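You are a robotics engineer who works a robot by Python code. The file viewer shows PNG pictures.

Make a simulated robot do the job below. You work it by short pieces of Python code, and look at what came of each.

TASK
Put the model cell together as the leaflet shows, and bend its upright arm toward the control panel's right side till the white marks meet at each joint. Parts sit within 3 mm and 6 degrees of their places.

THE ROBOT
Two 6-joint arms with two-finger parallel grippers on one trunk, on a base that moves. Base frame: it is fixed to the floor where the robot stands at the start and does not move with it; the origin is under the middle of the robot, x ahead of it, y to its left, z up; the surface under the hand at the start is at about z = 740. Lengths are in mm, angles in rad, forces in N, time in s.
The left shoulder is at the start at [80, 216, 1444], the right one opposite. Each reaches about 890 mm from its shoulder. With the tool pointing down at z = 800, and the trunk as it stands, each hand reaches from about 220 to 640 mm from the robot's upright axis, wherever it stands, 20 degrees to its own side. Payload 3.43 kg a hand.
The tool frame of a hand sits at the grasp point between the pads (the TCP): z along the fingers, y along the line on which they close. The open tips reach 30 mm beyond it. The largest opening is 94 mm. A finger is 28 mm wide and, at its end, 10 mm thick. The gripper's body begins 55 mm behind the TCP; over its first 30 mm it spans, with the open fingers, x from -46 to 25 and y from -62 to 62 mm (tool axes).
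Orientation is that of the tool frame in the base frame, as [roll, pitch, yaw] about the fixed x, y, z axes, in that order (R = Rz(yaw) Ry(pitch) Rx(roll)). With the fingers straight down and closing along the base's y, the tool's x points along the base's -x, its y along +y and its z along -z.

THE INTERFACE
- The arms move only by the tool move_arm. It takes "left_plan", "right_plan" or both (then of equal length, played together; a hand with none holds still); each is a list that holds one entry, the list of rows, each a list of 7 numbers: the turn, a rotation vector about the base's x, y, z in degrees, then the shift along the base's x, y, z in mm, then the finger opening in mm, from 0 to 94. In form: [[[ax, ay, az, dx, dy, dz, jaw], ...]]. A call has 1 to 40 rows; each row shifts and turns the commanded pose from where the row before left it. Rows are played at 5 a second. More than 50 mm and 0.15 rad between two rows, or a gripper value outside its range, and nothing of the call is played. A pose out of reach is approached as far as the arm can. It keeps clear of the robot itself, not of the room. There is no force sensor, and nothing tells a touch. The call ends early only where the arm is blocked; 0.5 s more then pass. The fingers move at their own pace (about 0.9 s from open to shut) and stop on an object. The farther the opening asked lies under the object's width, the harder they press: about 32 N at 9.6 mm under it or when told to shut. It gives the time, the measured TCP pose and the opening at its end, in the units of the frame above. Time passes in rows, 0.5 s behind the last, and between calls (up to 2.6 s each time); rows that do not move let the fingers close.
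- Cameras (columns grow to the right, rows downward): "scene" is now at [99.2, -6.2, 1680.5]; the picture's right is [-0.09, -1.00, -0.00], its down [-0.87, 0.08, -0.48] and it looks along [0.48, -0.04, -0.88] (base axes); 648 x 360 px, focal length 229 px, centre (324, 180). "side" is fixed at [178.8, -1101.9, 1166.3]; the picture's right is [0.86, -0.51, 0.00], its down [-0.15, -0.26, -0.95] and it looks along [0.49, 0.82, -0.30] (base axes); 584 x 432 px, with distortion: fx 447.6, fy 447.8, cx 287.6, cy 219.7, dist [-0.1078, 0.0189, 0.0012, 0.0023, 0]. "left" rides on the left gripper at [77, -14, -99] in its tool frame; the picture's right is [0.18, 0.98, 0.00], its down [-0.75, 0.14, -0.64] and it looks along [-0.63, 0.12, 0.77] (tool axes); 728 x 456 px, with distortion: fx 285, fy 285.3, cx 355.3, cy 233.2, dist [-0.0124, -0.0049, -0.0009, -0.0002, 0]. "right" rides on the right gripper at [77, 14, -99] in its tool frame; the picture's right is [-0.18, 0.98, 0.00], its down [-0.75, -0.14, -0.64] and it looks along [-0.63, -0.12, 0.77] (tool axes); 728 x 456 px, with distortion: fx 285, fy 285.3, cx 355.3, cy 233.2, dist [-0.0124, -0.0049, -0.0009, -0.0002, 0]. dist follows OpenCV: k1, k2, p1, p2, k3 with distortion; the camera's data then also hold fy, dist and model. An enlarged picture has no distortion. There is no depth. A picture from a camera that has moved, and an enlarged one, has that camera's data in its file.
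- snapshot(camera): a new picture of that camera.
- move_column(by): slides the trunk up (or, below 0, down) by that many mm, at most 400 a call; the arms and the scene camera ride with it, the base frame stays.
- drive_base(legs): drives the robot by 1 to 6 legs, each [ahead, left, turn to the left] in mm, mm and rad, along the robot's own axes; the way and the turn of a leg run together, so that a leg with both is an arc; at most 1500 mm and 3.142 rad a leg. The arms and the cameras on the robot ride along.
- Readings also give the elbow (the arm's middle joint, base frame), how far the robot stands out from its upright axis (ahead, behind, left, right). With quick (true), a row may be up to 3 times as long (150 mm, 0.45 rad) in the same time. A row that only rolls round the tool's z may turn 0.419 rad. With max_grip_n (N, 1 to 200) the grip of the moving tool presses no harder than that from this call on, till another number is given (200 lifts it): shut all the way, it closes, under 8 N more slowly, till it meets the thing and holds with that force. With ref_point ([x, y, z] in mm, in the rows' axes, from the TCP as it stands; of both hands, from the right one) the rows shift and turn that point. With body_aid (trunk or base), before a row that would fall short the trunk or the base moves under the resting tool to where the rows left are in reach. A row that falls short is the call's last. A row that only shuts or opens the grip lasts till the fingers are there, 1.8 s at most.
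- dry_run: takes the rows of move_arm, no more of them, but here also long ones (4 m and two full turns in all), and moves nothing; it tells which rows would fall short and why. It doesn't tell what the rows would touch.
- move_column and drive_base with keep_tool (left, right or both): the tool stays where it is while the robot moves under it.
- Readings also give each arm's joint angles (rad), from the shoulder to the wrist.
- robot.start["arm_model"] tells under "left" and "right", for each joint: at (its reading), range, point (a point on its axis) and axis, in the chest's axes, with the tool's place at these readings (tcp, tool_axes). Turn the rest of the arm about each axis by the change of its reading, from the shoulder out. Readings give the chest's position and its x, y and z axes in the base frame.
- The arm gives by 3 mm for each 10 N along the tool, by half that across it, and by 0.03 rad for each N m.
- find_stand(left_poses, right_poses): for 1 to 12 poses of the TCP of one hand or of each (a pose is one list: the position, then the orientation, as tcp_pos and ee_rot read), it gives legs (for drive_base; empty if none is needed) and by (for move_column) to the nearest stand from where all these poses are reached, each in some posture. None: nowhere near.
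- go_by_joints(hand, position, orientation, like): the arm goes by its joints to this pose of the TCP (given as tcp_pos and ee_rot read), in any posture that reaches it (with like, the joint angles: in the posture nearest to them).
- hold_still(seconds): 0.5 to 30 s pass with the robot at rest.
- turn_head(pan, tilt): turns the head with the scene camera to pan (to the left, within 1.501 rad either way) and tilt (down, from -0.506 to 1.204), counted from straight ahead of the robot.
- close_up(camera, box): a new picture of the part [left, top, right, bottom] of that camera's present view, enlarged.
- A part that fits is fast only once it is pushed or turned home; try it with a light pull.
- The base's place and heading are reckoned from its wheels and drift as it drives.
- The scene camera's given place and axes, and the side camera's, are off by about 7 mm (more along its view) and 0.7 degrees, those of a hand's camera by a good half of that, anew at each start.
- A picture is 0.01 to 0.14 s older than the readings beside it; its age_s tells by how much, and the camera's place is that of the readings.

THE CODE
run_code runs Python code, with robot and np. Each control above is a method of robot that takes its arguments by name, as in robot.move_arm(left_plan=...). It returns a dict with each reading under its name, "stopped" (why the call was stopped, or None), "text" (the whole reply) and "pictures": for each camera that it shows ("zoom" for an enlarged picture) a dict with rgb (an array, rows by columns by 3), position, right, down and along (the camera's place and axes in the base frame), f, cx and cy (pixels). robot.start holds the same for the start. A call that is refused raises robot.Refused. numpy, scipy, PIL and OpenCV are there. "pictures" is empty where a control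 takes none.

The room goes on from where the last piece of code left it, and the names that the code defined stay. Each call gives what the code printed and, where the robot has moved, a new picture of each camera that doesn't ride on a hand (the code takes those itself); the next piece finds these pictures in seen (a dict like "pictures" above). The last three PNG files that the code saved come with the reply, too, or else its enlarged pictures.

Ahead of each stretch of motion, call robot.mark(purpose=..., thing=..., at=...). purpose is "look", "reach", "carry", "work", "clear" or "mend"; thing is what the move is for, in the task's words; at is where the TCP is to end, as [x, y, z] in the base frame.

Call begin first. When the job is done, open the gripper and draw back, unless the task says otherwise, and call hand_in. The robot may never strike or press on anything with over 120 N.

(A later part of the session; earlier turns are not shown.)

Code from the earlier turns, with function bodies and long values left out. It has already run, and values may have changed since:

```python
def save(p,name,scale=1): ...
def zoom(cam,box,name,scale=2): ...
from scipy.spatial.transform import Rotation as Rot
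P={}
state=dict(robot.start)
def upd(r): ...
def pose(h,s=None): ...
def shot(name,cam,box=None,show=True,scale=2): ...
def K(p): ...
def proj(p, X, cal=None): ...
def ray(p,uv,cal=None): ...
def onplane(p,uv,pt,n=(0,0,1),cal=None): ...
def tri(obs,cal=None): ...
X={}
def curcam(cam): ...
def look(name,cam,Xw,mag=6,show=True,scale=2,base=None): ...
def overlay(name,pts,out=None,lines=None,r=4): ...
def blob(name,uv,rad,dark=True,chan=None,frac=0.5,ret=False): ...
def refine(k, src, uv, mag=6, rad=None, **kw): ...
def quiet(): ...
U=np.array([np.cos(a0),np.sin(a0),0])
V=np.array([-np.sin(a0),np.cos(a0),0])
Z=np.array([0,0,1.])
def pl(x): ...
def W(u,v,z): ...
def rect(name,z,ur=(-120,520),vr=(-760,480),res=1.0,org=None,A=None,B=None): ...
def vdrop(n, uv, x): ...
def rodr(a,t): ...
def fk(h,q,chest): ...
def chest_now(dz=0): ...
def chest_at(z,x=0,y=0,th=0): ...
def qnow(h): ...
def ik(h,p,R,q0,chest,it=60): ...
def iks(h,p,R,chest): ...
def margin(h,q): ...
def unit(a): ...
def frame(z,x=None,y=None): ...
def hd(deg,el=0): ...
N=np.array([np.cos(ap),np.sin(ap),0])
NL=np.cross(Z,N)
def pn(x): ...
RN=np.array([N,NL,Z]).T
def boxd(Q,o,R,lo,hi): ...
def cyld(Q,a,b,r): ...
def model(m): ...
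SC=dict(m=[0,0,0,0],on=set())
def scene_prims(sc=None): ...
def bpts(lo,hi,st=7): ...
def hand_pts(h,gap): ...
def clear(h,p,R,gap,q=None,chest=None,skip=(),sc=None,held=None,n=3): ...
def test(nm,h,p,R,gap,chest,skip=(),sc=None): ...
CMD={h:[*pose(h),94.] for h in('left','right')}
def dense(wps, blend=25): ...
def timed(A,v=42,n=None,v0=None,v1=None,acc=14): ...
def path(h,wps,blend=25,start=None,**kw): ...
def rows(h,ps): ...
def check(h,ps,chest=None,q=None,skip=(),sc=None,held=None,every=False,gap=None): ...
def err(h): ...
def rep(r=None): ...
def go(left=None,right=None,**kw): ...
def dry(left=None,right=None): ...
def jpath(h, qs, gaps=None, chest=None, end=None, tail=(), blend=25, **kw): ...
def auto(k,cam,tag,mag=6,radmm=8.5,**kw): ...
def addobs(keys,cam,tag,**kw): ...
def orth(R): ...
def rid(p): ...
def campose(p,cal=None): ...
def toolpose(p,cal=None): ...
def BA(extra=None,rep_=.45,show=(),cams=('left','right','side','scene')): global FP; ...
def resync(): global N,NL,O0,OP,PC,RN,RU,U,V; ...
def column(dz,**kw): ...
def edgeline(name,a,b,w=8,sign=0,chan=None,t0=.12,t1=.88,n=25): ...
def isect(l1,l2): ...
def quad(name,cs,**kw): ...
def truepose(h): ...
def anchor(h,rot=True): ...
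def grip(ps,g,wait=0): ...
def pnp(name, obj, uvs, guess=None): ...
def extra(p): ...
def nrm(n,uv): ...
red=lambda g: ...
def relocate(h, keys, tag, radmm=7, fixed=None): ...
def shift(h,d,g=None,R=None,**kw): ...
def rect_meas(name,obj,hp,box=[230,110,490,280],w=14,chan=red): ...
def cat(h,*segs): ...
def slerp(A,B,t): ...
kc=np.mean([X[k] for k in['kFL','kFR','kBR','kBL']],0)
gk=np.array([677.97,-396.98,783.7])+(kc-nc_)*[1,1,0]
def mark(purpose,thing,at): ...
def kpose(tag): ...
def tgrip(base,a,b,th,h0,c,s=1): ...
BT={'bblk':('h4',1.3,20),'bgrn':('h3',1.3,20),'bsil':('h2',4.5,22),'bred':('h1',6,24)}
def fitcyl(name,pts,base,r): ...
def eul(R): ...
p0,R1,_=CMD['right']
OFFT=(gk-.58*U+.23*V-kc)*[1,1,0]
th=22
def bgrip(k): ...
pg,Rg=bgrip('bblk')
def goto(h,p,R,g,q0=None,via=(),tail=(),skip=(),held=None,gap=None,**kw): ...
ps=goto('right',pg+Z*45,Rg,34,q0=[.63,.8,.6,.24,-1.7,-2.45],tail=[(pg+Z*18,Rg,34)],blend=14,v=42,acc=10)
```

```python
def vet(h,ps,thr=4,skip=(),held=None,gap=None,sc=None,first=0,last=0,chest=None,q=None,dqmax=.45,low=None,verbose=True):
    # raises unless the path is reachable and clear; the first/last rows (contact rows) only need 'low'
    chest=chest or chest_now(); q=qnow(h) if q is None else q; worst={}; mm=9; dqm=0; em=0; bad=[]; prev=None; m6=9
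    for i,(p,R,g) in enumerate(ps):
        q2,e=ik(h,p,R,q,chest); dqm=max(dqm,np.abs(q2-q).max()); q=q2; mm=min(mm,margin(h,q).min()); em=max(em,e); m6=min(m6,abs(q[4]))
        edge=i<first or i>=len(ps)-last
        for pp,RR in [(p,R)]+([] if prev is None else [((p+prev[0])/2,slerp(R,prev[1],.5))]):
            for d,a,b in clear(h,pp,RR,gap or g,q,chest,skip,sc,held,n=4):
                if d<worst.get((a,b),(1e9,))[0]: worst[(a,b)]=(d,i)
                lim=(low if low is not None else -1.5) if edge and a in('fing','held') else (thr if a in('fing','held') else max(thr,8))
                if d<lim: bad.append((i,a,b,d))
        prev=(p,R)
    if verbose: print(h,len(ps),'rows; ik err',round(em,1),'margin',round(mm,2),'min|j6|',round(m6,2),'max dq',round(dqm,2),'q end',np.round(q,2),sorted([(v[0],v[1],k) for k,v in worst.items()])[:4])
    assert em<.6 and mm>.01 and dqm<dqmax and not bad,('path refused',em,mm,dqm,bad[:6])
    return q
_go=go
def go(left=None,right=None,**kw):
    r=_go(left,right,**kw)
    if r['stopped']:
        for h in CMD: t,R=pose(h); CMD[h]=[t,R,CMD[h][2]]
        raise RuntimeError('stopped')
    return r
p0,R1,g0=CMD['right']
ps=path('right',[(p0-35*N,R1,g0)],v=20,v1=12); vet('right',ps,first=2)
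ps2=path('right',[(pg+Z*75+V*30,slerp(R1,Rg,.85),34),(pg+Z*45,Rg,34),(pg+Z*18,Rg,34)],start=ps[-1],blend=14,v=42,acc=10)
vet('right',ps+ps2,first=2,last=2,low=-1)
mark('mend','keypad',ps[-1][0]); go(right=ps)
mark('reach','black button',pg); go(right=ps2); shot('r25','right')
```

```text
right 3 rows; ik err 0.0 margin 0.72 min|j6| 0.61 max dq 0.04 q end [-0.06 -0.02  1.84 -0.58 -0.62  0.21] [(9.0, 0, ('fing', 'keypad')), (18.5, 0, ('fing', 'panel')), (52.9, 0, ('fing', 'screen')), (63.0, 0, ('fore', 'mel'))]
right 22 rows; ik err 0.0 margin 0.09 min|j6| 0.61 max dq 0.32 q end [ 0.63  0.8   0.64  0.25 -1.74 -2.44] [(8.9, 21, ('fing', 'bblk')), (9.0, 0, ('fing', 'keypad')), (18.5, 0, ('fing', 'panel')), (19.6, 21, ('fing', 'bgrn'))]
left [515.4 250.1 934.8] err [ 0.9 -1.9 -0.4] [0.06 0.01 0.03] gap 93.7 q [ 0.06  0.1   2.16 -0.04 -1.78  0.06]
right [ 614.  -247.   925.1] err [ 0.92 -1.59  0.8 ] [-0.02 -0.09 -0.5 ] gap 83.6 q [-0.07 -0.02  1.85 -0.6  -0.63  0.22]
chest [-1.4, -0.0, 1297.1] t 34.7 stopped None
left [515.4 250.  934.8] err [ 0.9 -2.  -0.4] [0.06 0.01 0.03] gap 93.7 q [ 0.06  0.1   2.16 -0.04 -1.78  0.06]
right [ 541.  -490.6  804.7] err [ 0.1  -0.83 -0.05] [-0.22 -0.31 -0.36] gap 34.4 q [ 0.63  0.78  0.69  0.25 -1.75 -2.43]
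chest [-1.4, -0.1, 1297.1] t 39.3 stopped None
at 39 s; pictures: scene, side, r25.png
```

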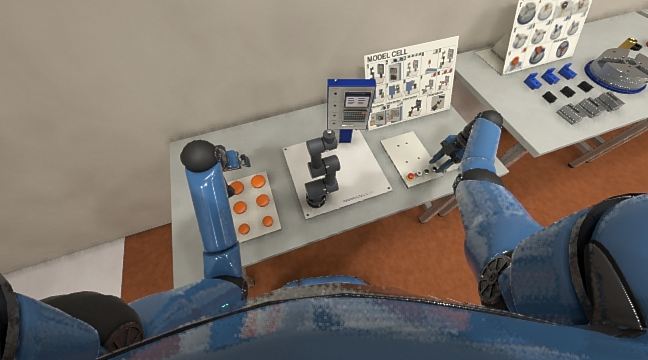

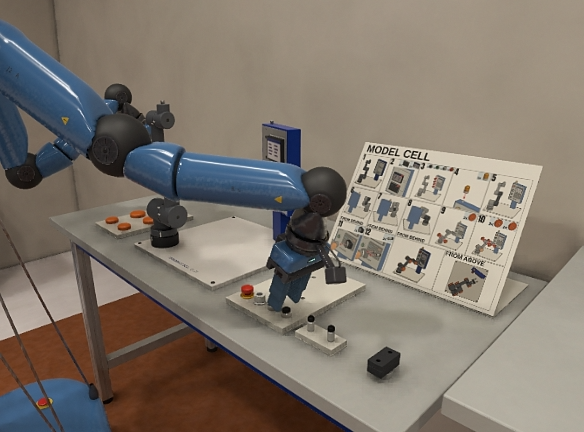

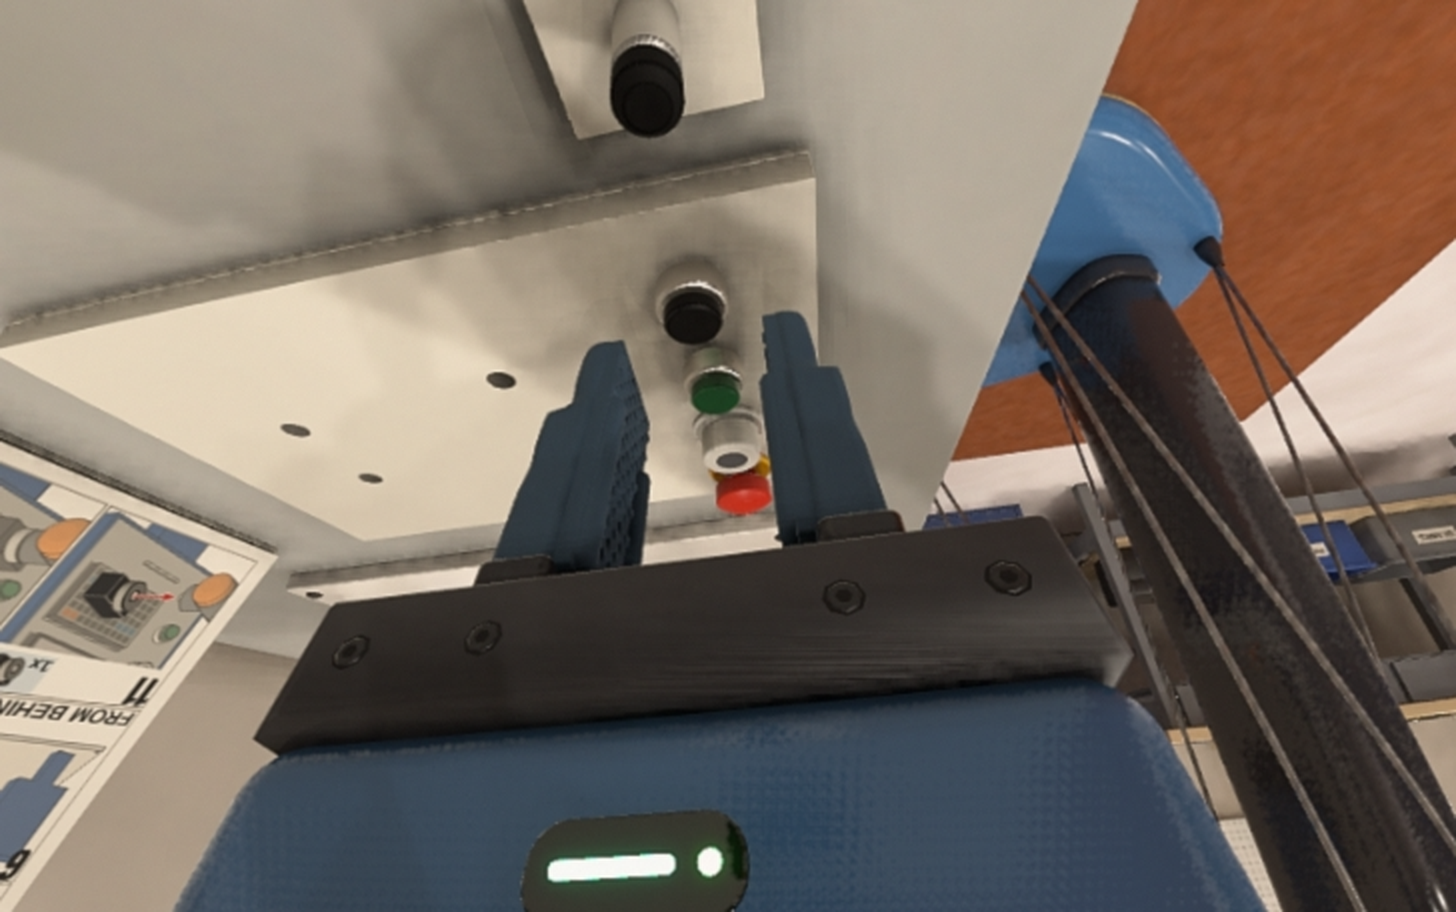

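```python
X['t1']=W(168.2,-457.2,753.03);X['t2']=W(168.25,-497.2,753.03);X['t3']=W(83.35,-449.22,753.03);X['t4']=W(83.42,-505.22,753.03)
ZT=753.0
for k,v in zip(['bred','bsil','bgrn','bblk'],[-423.4,-459.15,-494.9,-530.7]): X[k+'0']=W(13.4,v,ZT)
PROF={'bblk':[(0,10),(6.8,10),(7.5,9.3),(7.5,8),(14,8),(14.7,7.2)],'bsil':[(0,14),(2.5,14),(3,11),(16,11),(17,10),(17,6)],'bred':[(0,13.3),(2.5,13.3),(11.5,12),(17,12),(20,6)]}; PROF['bgrn']=PROF['bblk']
def circ(c,a,r,n=48,t0=0,t1=360,ref=None):
    e1=unit(np.cross(a,[.3,.5,.8])) if ref is None else unit(ref-(ref@a)*a); e2=np.cross(a,e1); t=np.radians(np.linspace(t0,t1,n))[:,None]
    return c+r*(np.cos(t)*e1+np.sin(t)*e2)
def draw(name,base,a,prof,out=None,pts=()): overlay(name,list(pts),out,[circ(base+a*h,a,r) for h,r in prof])
relocate('right',['t1','t2','t4'],'r26',radmm=6.5,fixed=[])
t,R=toolpose(P['r26_t4']); print('tool vs cmd',t-CMD['right'][0],np.degrees(Rot.from_matrix(R@CMD['right'][1].T).as_rotvec()))
shot('r27','right',[290,115,420,265],show=False)
overlay('r27',[],'a',[circ(X[k+'0']+Z*h,Z,r) for k in['bblk','bgrn','bsil','bred'] for h,r in PROF[k][::2]+PROF[k][-1:]])
```

```text
r26_t1 off mm [ 0.48 -0.26] dia [ 3.77 10.82]
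r26_t2 off mm [ 0.58 -0.3 ] dia [ 4.14 11.57]
r26_t4 off mm [ 0.71 -0.27] dia [5.38 9.97]
reloc [0.74 0.26 0.09] [-0.   -0.02  0.03] res 0.06398084890586038
tool vs cmd [-0.12 -0.25  0.88] [-0.09 -0.27 -0.41]
at 39 s; pictures: a.png
```

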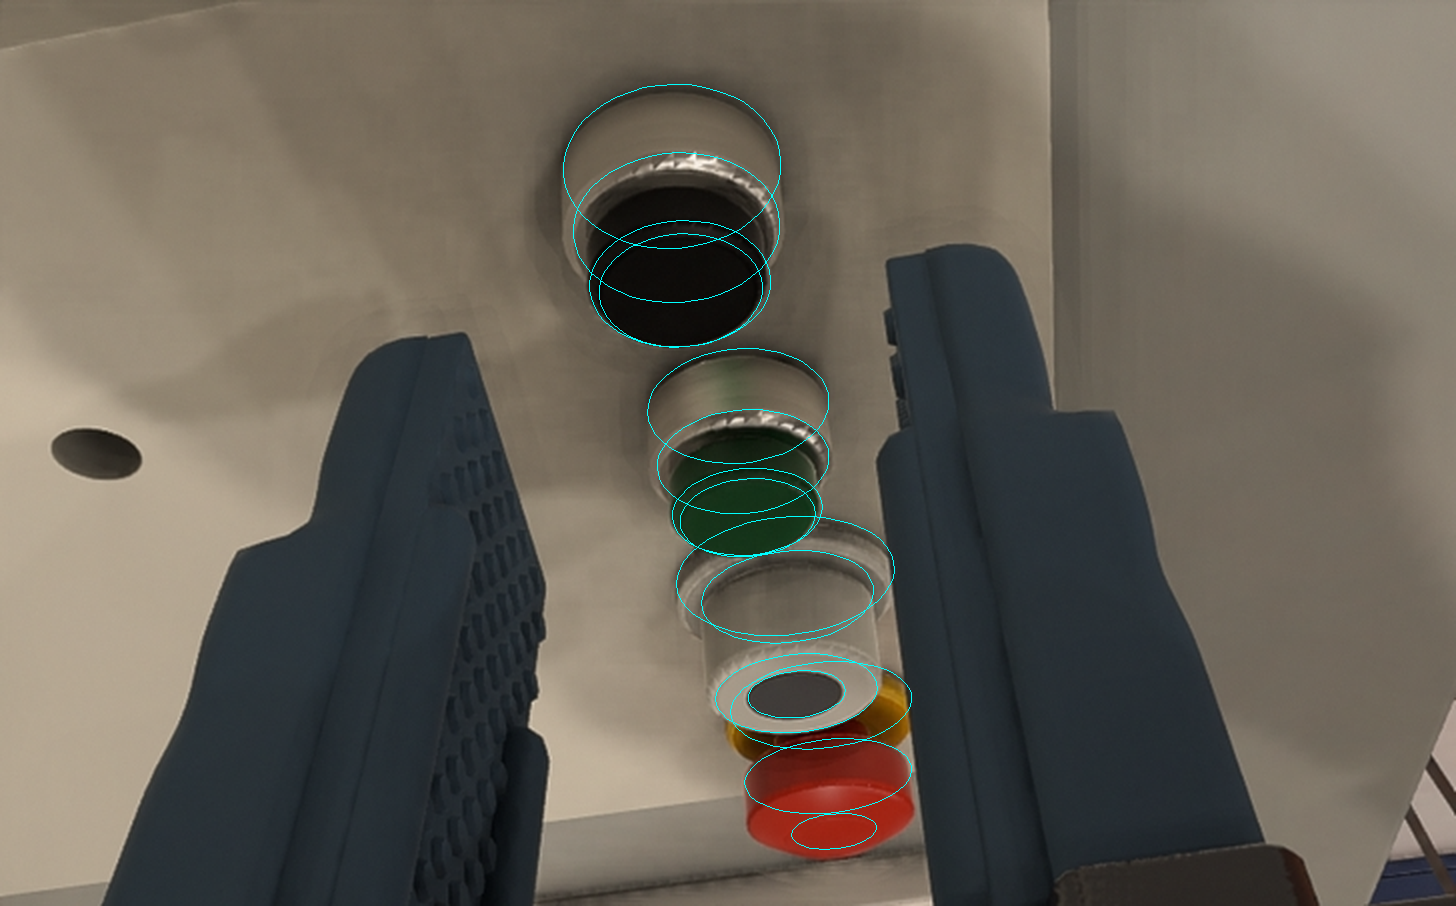

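```python
def reanchor(h,name,rot=False):
    t,R=toolpose(P[name]); print('reanchor',t-CMD[h][0],np.degrees(Rot.from_matrix(R@CMD[h][1].T).as_rotvec())); CMD[h][0]=t
    if rot: CMD[h][1]=R
reanchor('right','r27',True)
def bgrip(k): return tgrip(X[k+'0'],Z,-V,th,BT[k][1],4.5)
pg,Rg=bgrip('bblk')
ps=cat('right',([(pg,Rg,34)],dict(v=10,acc=5)),9); vet('right',ps,skip=('bblk',),last=9,gap=20); go(right=ps)
relocate('right',['t1','t2','t4'],'r28',radmm=6.5)
shot('r29','right',[300,135,421,211],show=False); t,R=toolpose(P['r29']); HB=((X['bblk0']-t)@R,Z@R); print(HB,(X['bblk0']-pg)@Rg)
draw('r29',X['bblk0'],Z,PROF['bblk'],'a')
```

```text
reanchor [-0.12 -0.25  0.88] [-0.09 -0.27 -0.41]
right 4 rows; ik err 0.0 margin 0.27 min|j6| 1.67 max dq 0.07 q end [ 0.63  0.82  0.55  0.24 -1.67 -2.46] [(2.2, 2, ('fing', 'btray')), (7.7, 2, ('fing', 'bgrn')), (14.2, 2, ('fing', 'table')), (37.3, 2, ('fing', 'bsil'))]
left [515.4 250.  934.8] err [ 0.9 -2.  -0.4] [0.06 0.01 0.03] gap 93.7 q [ 0.06  0.1   2.16 -0.04 -1.78  0.06]
right [ 542.2 -490.5  785.3] err [ 1.32 -0.9  -1.95] [-0.11 -0.28 -0.01] gap 18.6 q [ 0.63  0.82  0.54  0.24 -1.66 -2.46]
chest [-1.4, -0.1, 1297.1] t 40.8 stopped None
r28_t1 off mm [-0.34  0.21] dia [ 3.25 10.79]
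r28_t2 off mm [-0.23  0.28] dia [ 3.6  11.58]
r28_t4 off mm [-0.35  0.17] dia [4.72 9.95]
reloc [-0.32 -0.21 -0.01] [-0.01  0.03 -0.  ] res 0.04382000476146745
(array([ 8.84,  0.74, 32.68]), array([-0.37, -0.  , -0.93])) [10.01 -0.   32.89]
at 41 s; pictures: scene, side, a.png
```

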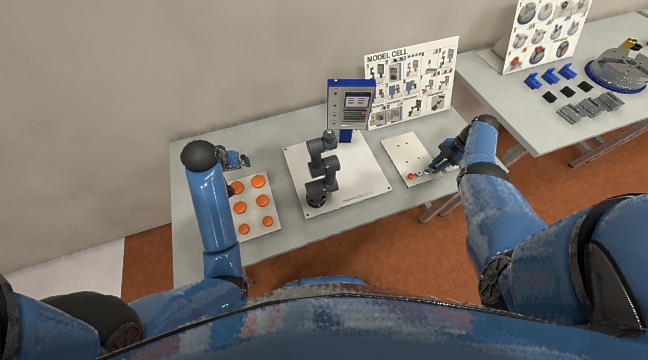

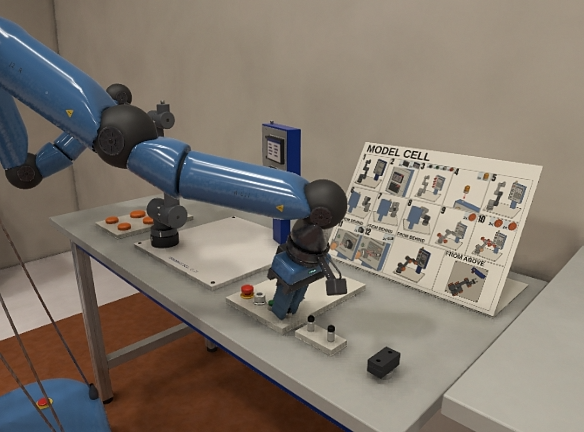

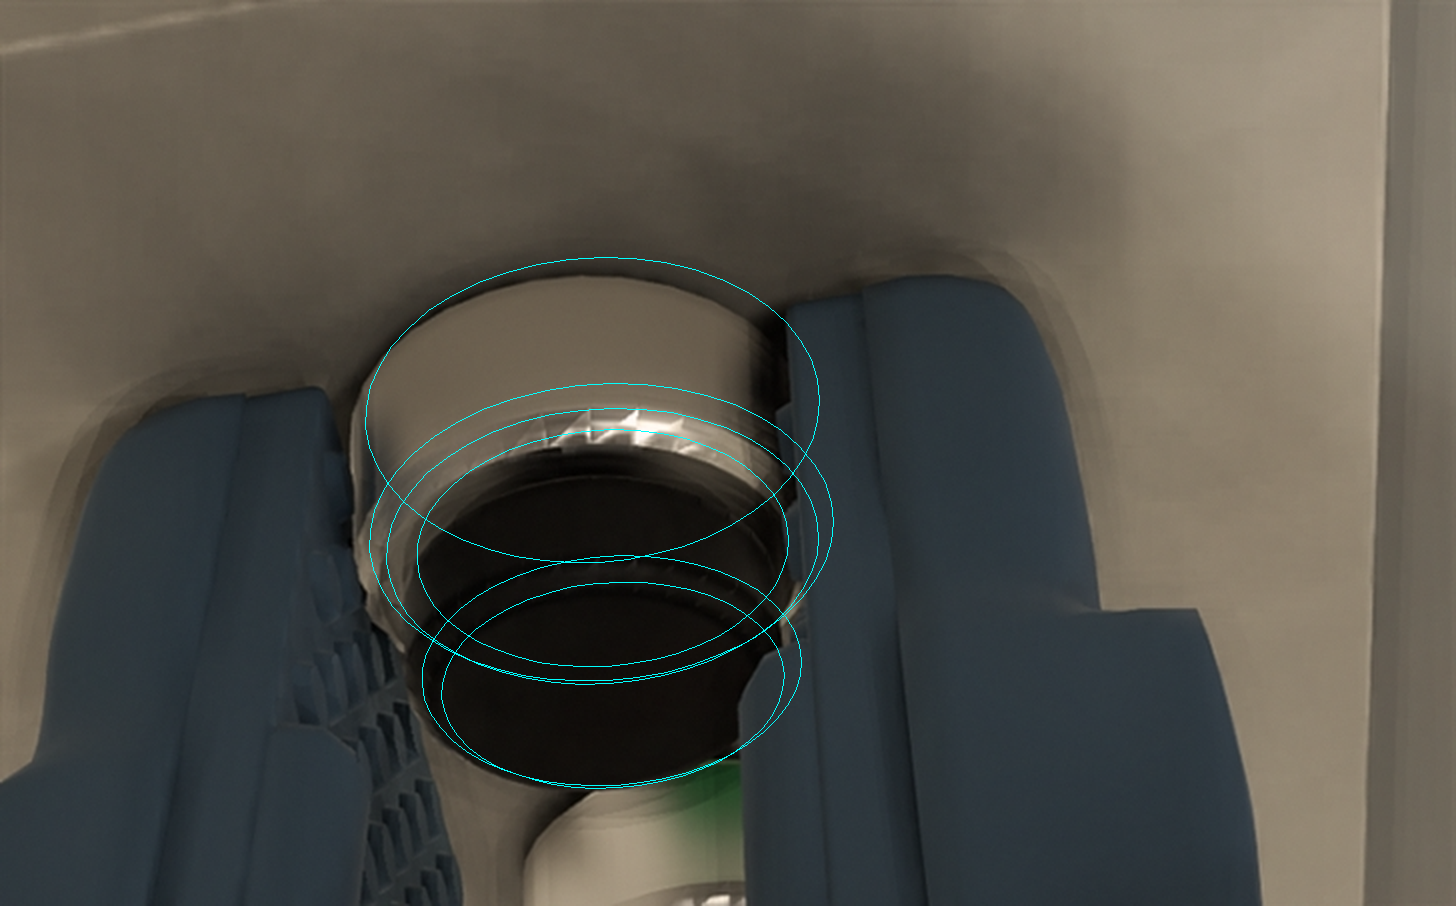

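```python
HB=(np.array([8.8,0,32.7]),unit([-.37,0,-.928]))
def place(hb,base,a,b):
    # tool pose that puts the held part (base point, axis in the tool frame) at base with axis a, the hand leaning to b
    at=hb[1]; bt=unit(np.array([0,0,-1.])+at[2]*at); b=unit(b-(b@a)*a)
    R=np.array([a,b,np.cross(a,b)]).T@np.array([at,bt,np.cross(at,bt)]); return base-R@hb[0],R
def heldpts(hb,r,L,peg=9):
    return np.vstack([circ(hb[0]+hb[1]*h,hb[1],r,10) for h in(0,L)]+[circ(hb[0]-hb[1]*peg,hb[1],4,6)])
def lean(el): return -NL*np.cos(np.radians(el))+Z*np.sin(np.radians(el))
def carry_btn(k,el,hb,d=14):
    p0,R0_,g=CMD['right']; pp,Rp=place(hb,X[BT[k][0]]-d*N,-N,lean(el))
    ps=cat('right',([(p0+Z*16,R0_,g)],dict(v=8,acc=5,v0=3,v1=8)),([(p0+Z*55+U*12,slerp(R0_,Rp,.14),g),(pp-45*N-70*NL-15*Z,slerp(R0_,Rp,.84),g),(pp-30*N,Rp,g),(pp,Rp,g)],dict(blend=14,v=42,acc=10,v0=9)))
    vet('right',ps,skip=(k,),held=heldpts(hb,BT[k][2]/2+2,16),gap=BT[k][2],first=4,low=-10,thr=3); return ps
ps=carry_btn('bblk',28,HB)
mark('carry','black button',ps[-1][0]+14*N); go(right=ps)
shot('r30','right'); shot('r31','right',[300,135,421,211])
```

```text
right 19 rows; ik err 0.0 margin 0.2 min|j6| 0.22 max dq 0.21 q end [-0.17  0.1   1.51  0.28 -0.22 -2.31] [(-3.6, 0, ('held', 'btray')), (5.0, 18, ('held', 'panel')), (6.0, 0, ('fing', 'btray')), (7.9, 0, ('fing', 'bgrn'))]
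left [515.4 250.2 934.6] err [ 0.9 -1.8 -0.6] [0.06 0.01 0.03] gap 93.7 q [ 0.06  0.1   2.16 -0.04 -1.78  0.06]
right [ 660.9 -101.6  878.4] err [ 0.17 -1.54 -1.38] [-0.17 -0.34 -0.02] gap 18.4 q [-0.17  0.1   1.5   0.32 -0.21 -2.36]
chest [-1.5, 0.1, 1297.1] t 45.1 stopped None
at 45 s; pictures: scene, side, r30.png, r31.png
```

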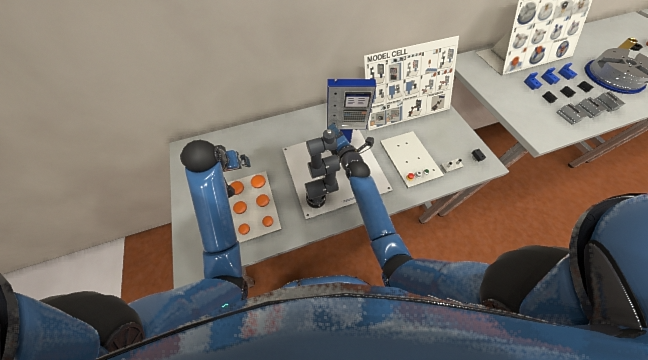

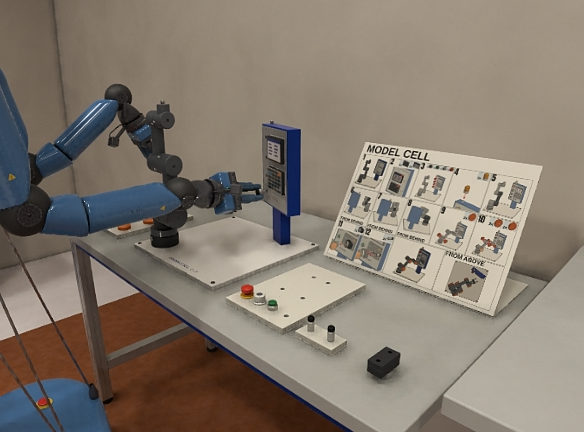

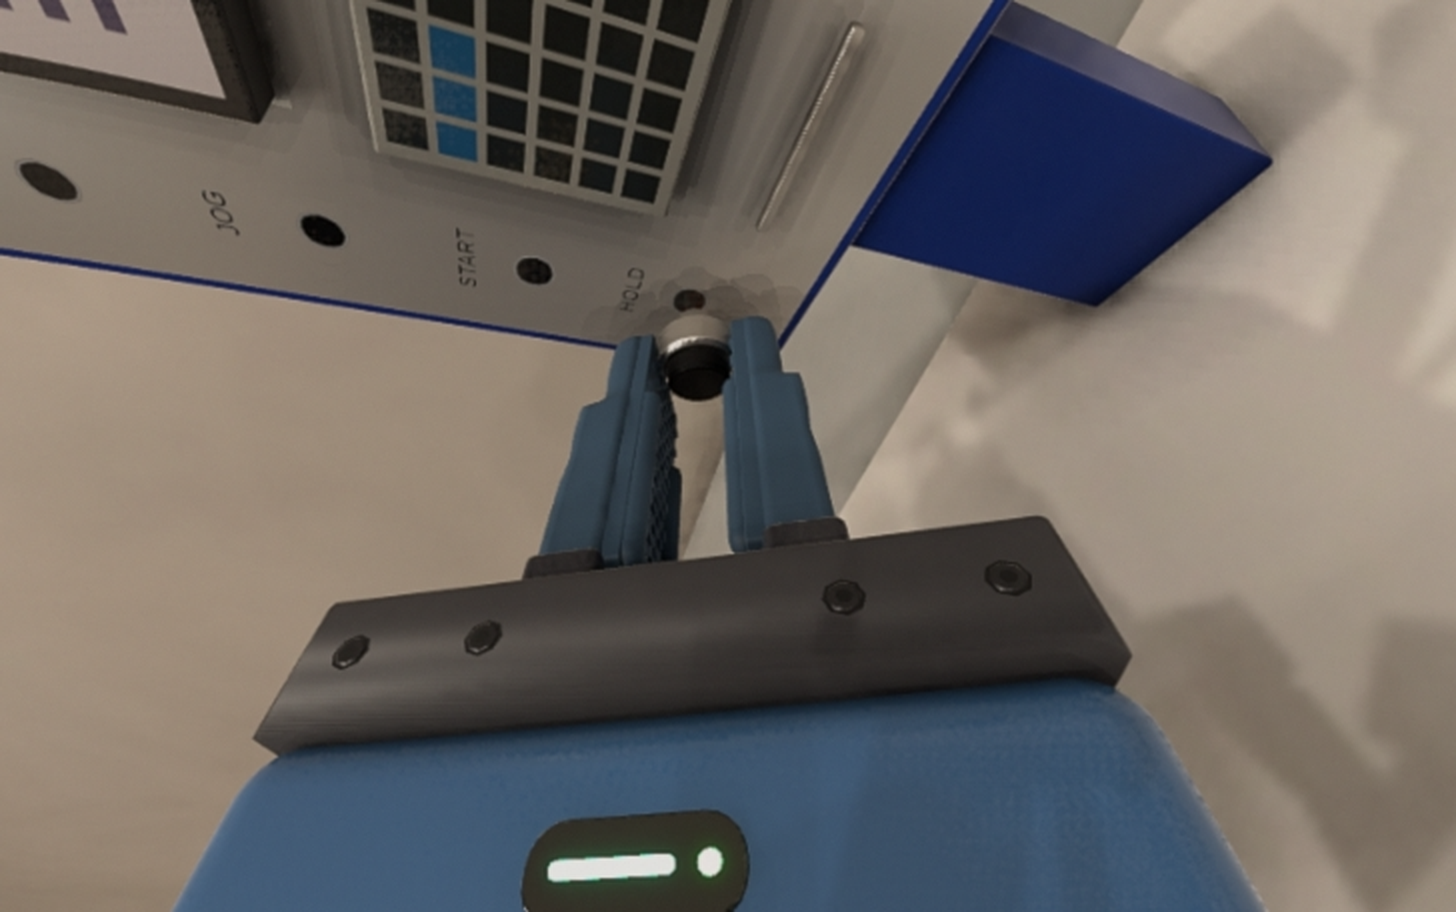

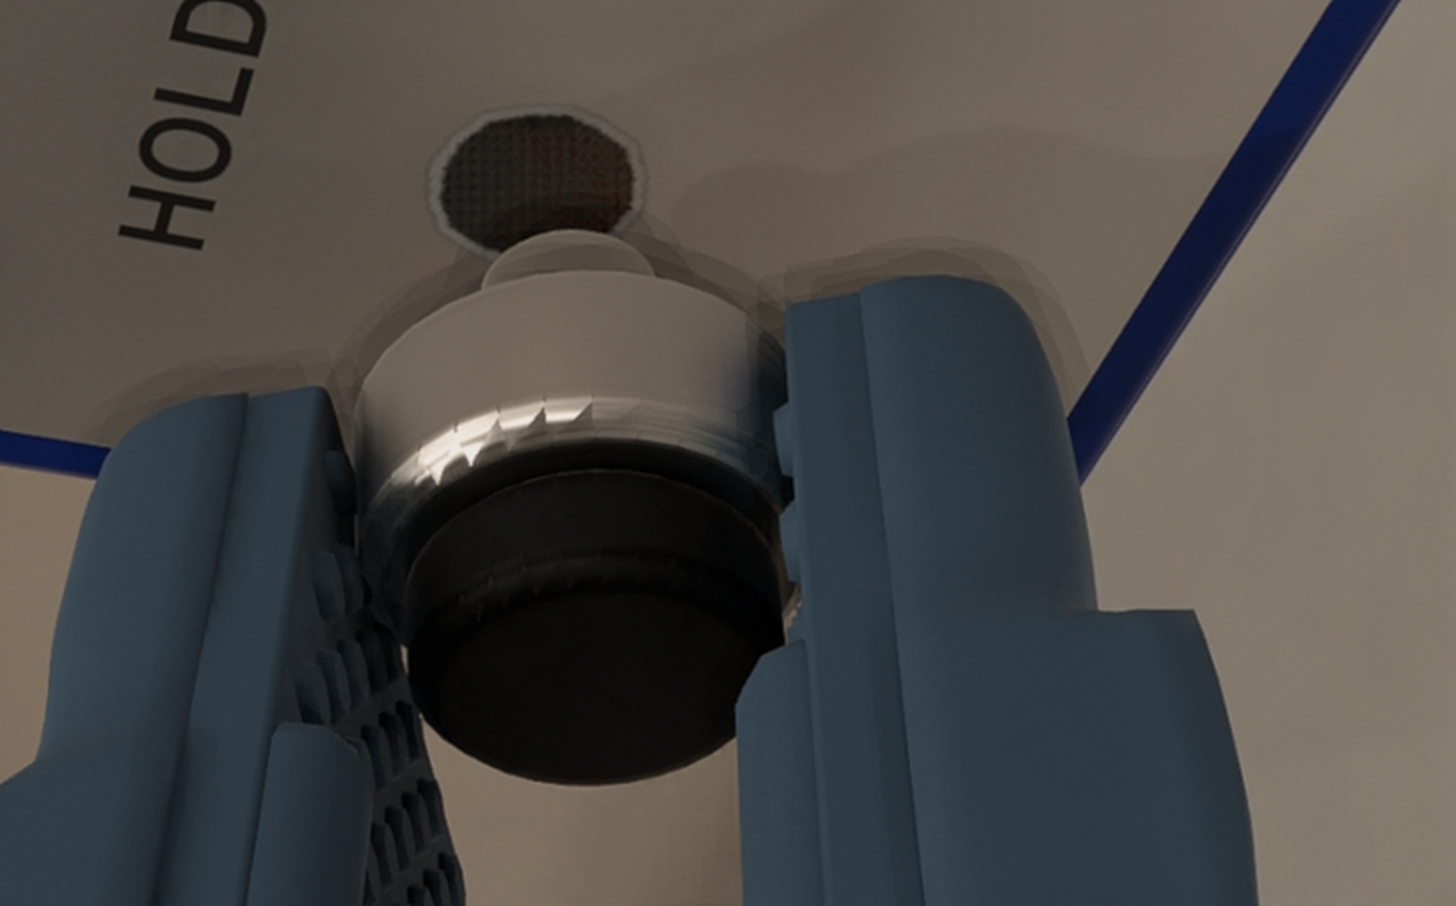

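```python
relocate('right',['h1','h2','h3'],'r32',radmm=6.5,fixed=[('h4',('r31',(538,183)))])
def btn_off(name,hb,k):
    t,R=toolpose(P[name]); d=t+R@hb[0]-X[BT[k][0]]; a=R@hb[1]; print('base off N,NL,Z',d@RN,'axis tilt deg',np.degrees([a@NL,a@Z])); return d
HB=(np.array([8.9,0,32.85]),HB[1]); d=btn_off('r31',HB,'bblk')
t,R=toolpose(P['r31']); draw('r31',t+R@HB[0],R@HB[1],[(-8,3.2),(-7,4),(0.7,10),(14,8)],'a')
look('s18','side',X['h4']-14*N,6,show=False); draw('s18',t+R@HB[0],R@HB[1],[(-8,3.2),(-7,4),(0.7,10),(14,8)],'b',[X['h3'],X['h4']])
```

```text
r32_h1 off mm [-0.25 -0.52] dia [ 5.54 14.79]
r32_h2 off mm [-0.1  -0.51] dia [ 6.21 11.42]
r32_h3 off mm [ 0.11 -0.48] dia [6.67 9.44]
reloc [-0.2   0.43  0.04] [0.02 0.05 0.02] res 0.07373969803837954
base off N,NL,Z [-14.05  -0.37  -0.97] axis tilt deg [-0.18 -0.3 ]
at 45 s; pictures: a.png, b.png
```

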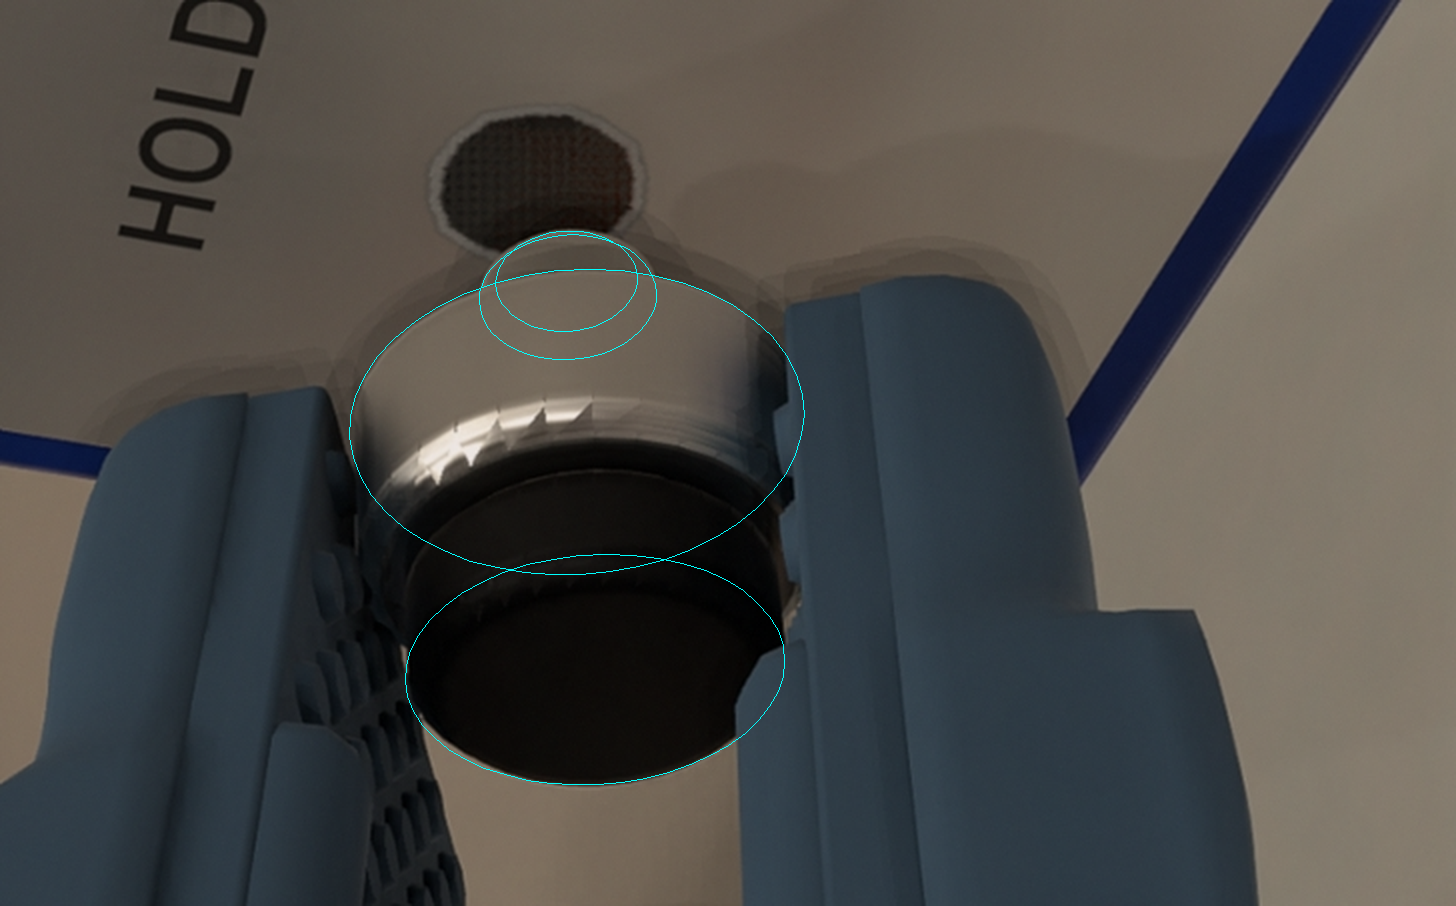

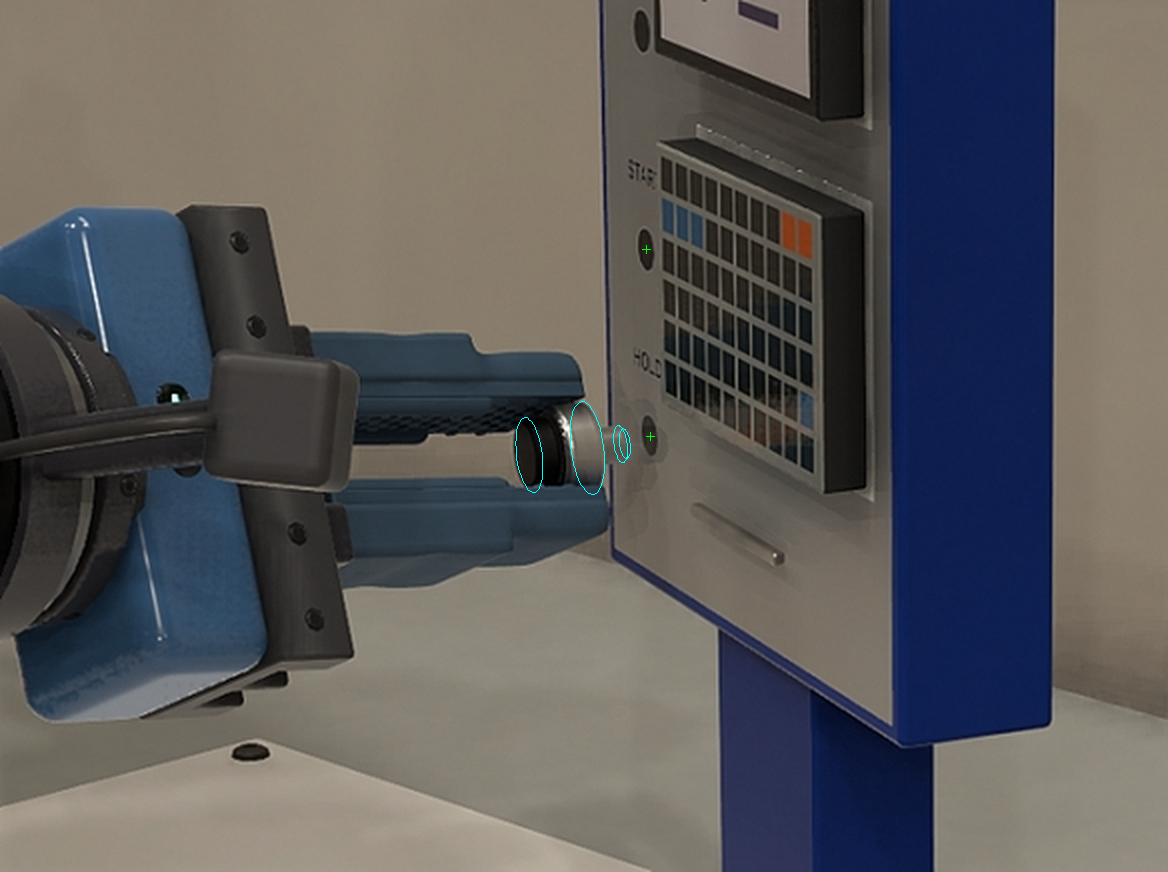

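```python
def push(h,d,n,over=3.5,v=3.8):
    # d: present offset of the part from its seat; n: direction of the push
    p,R,g=CMD[h]; dep=-d@n; lat=-(d+dep*n); first=min(4,max(dep-9.5,1))
    return path(h,[(p+lat+first*n,R,g),(p+lat+(dep+over)*n,R,g)],blend=0,v=v,acc=3)
mark('work','black button',CMD['right'][0]-d); go(right=push('right',d,N))
relocate('right',['h1','h2','h3'],'r33',radmm=6.5); btn_off('r33_h3',HB,'bblk')
shot('r34','right',[300,135,421,211],show=False); draw('r34',X['h4'],-N,[(0.7,10),(14,8)],'a')
```

```text
left [513.4 252.7 935.8] err [-1.1  0.7  0.6] [0. 0. 0.] gap 93.7 q [ 0.06  0.1   2.16 -0.04 -1.78  0.06]
right [ 674.2 -101.9  880.2] err [-4.02 -0.41 -0.55] [-0.06 -0.31  0.21] gap 18.4 q [-0.16  0.14  1.45  0.38 -0.21 -2.42]
chest [-3.6, 3.0, 1297.5] t 46.4 stopped None
r33_h1 off mm [ 0.44 -0.69] dia [ 5.27 12.21]
r33_h2 off mm [-0.58 -1.1 ] dia [ 5.75 11.31]
r33_h3 off mm [-0.54 -1.06] dia [6.16 9.34]
reloc [-1.48 -0.18 -0.77] [ 0.06 -0.    0.03] res 0.2415147051381279
base off N,NL,Z [-0.23  0.26 -0.03] axis tilt deg [-0.27 -0.21]
at 46 s; pictures: scene, side, a.png
```

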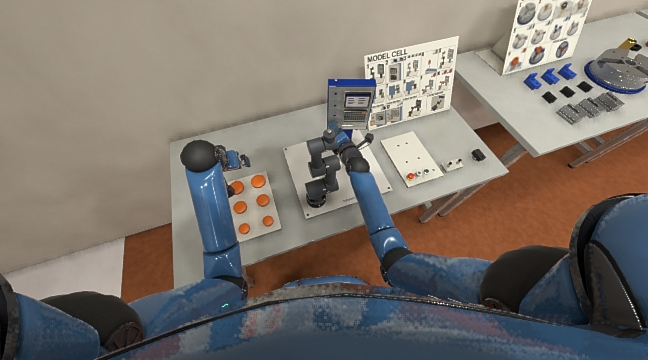

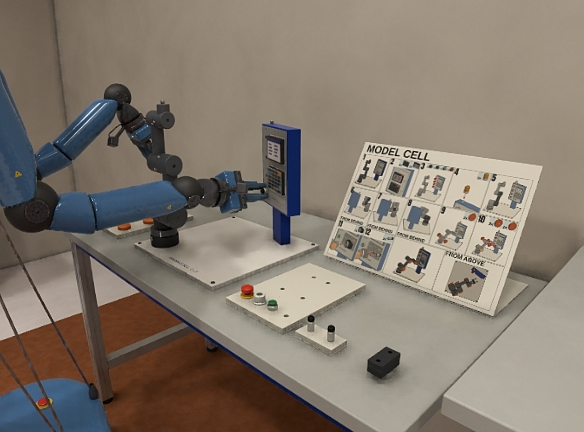

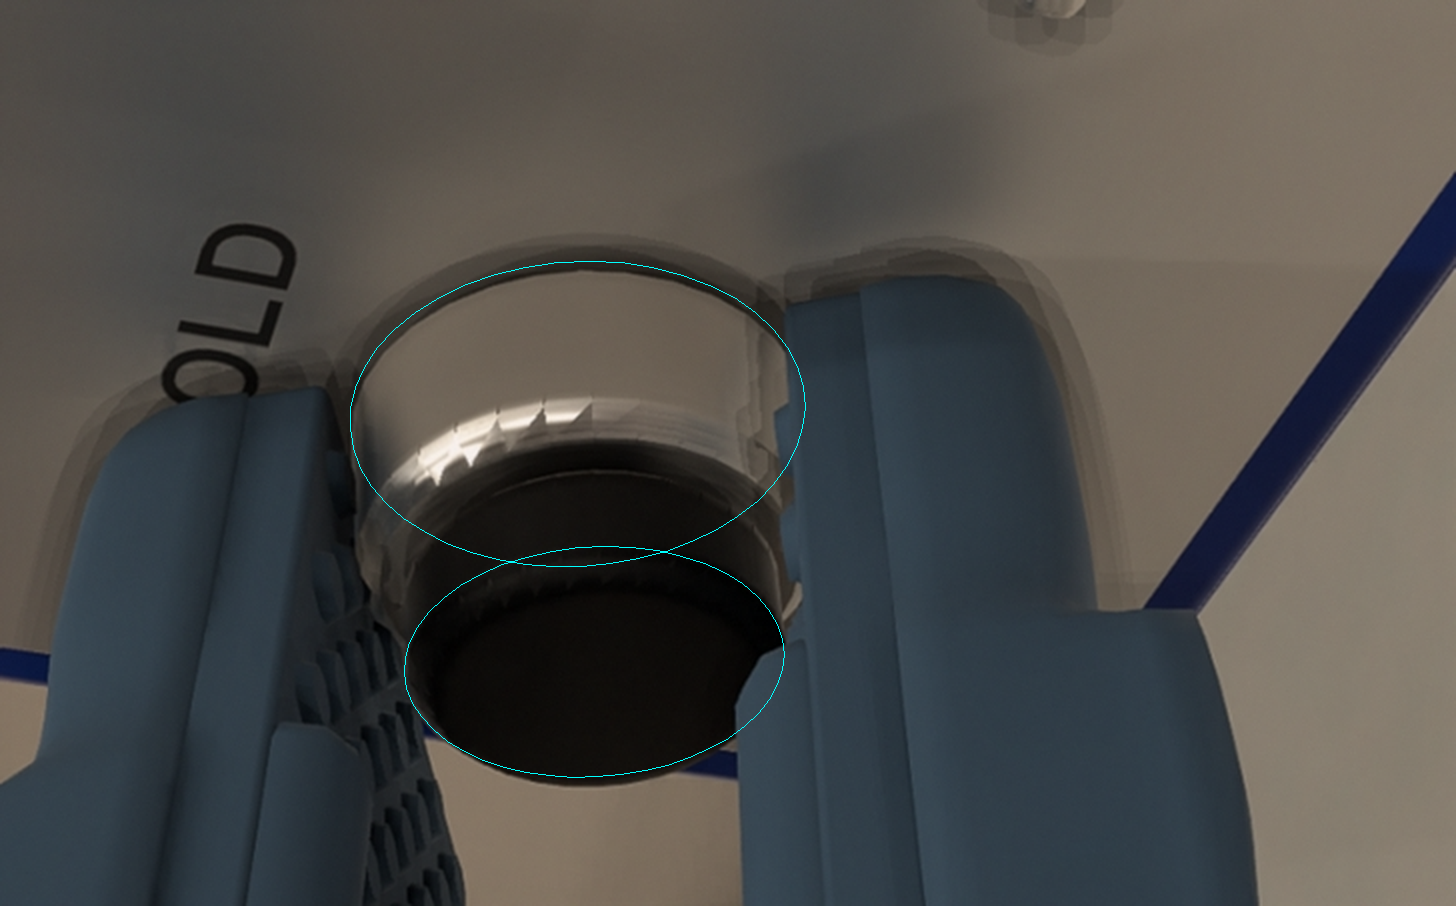

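```python
def pulltest(h,n,amt=6):
    a=truepose(h)[0]; go(**{h:shift(h,-amt*n,v=3,acc=3)}); m=(truepose(h)[0]-a)@n; print('part followed the pull by',round(-m,2)); return -m
def release(h,thing,n,g,d=32,skip=(),low=-1.5):
    p,R,_=CMD[h]; ps=cat(h,g,([(p-d*n,R,g)],dict(v=22,v1=12))); vet(h,ps,skip=skip,first=3,low=low); mark('clear',thing,p-d*n); go(**{h:ps})
def reach_btn(k,name):
    p0,R1,g0=CMD['right']; pg,Rg=bgrip(k); g=BT[k][2]+14
    ps=path('right',[(p0-18*N-60*NL-10*Z,slerp(R1,Rg,.16),g),(pg+Z*62+U*14,slerp(R1,Rg,.86),g),(pg+Z*30,Rg,g),(pg,Rg,g)],blend=12,v=42,acc=8,v1=2)
    vet('right',ps,skip=(k,),last=3,low=0); mark('reach',name,pg); go(right=ps)
    relocate('right',['t2','t4','t1'],'g_'+k,radmm=6.5); shot('g'+k,'right',[290,125,431,221],show=False); t,R=toolpose(P['g'+k])
    print('button in tool',(X[k+'0']-t)@R,'wanted',(X[k+'0']-pg)@Rg); draw('g'+k,X[k+'0'],Z,PROF[k],'a')
m=pulltest('right',N)
if m<1.2:
    SC['on'].add('bblk'); release('right','black button',N,31,skip=('bblk',)); reach_btn('bgrn','green button')
```

```text
left [517.  251.1 933.7] err [ 2.5 -0.9 -1.5] [0.06 0.01 0.03] gap 93.7 q [ 0.06  0.1   2.16 -0.04 -1.78  0.06]
right [ 674.2 -101.8  880.2] err [ 1.95 -0.92 -0.55] [-0.06 -0.31  0.21] gap 18.4 q [-0.16  0.14  1.46  0.36 -0.21 -2.4 ]
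chest [1.0, 1.6, 1296.7] t 47.1 stopped None
part followed the pull by -0.92
right 3 rows; ik err 0.0 margin 0.65 min|j6| 0.22 max dq 0.06 q end [-0.19  0.04  1.59  0.21 -0.23 -2.24] [(3.0, 0, ('fing', 'panel')), (21.0, 2, ('flange', 'mup')), (23.0, 0, ('fing', 'post')), (24.7, 2, ('wrist', 'mel'))]
left [515.1 250.9 935.5] err [ 0.6 -1.1  0.3] [ 0.01  0.   -0.05] gap 93.7 q [ 0.06  0.1   2.16 -0.04 -1.78  0.06]
right [640.5 -99.7 878.7] err [ 0.08 -2.1  -2.05] [-0.1  -0.21  0.16] gap 31.3 q [-0.18  0.04  1.58  0.24 -0.23 -2.27]
chest [-1.2, -0.4, 1297.9] t 48.6 stopped None
right 18 rows; ik err 0.0 margin 0.11 min|j6| 0.27 max dq 0.19 q end [ 0.59  0.66  0.84  0.26 -1.79 -2.38] [(2.2, 17, ('fing', 'btray')), (8.4, 17, ('fing', 'bsil')), (14.2, 17, ('fing', 'table')), (22.3, 0, ('fing', 'bblk'))]
left [515.2 251.  935.5] err [ 0.7 -1.   0.3] [ 0.01  0.   -0.05] gap 93.7 q [ 0.06  0.1   2.16 -0.04 -1.78  0.06]
right [ 532.3 -457.4  786.5] err [ 0.15 -2.52 -0.75] [-0.12  0.    0.15] gap 34.2 q [ 0.59  0.67  0.83  0.26 -1.78 -2.39]
chest [-1.1, -0.3, 1297.9] t 52.6 stopped None
g_bgrn_t2 off mm [-0.95 -0.88] dia [ 3.95 12.81]
g_bgrn_t4 off mm [-0.67 -1.04] dia [ 5.47 10.63]
g_bgrn_t1 off mm [-1.03 -0.81] dia [ 3.6  11.55]
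reloc [-0.28  0.79  0.55] [0.01 0.04 0.05] res 0.07485850594701272
button in tool [ 8.84 -0.06 33.13] wanted [10.01 -0.   32.89]
at 53 s; pictures: scene, side, a.png
```

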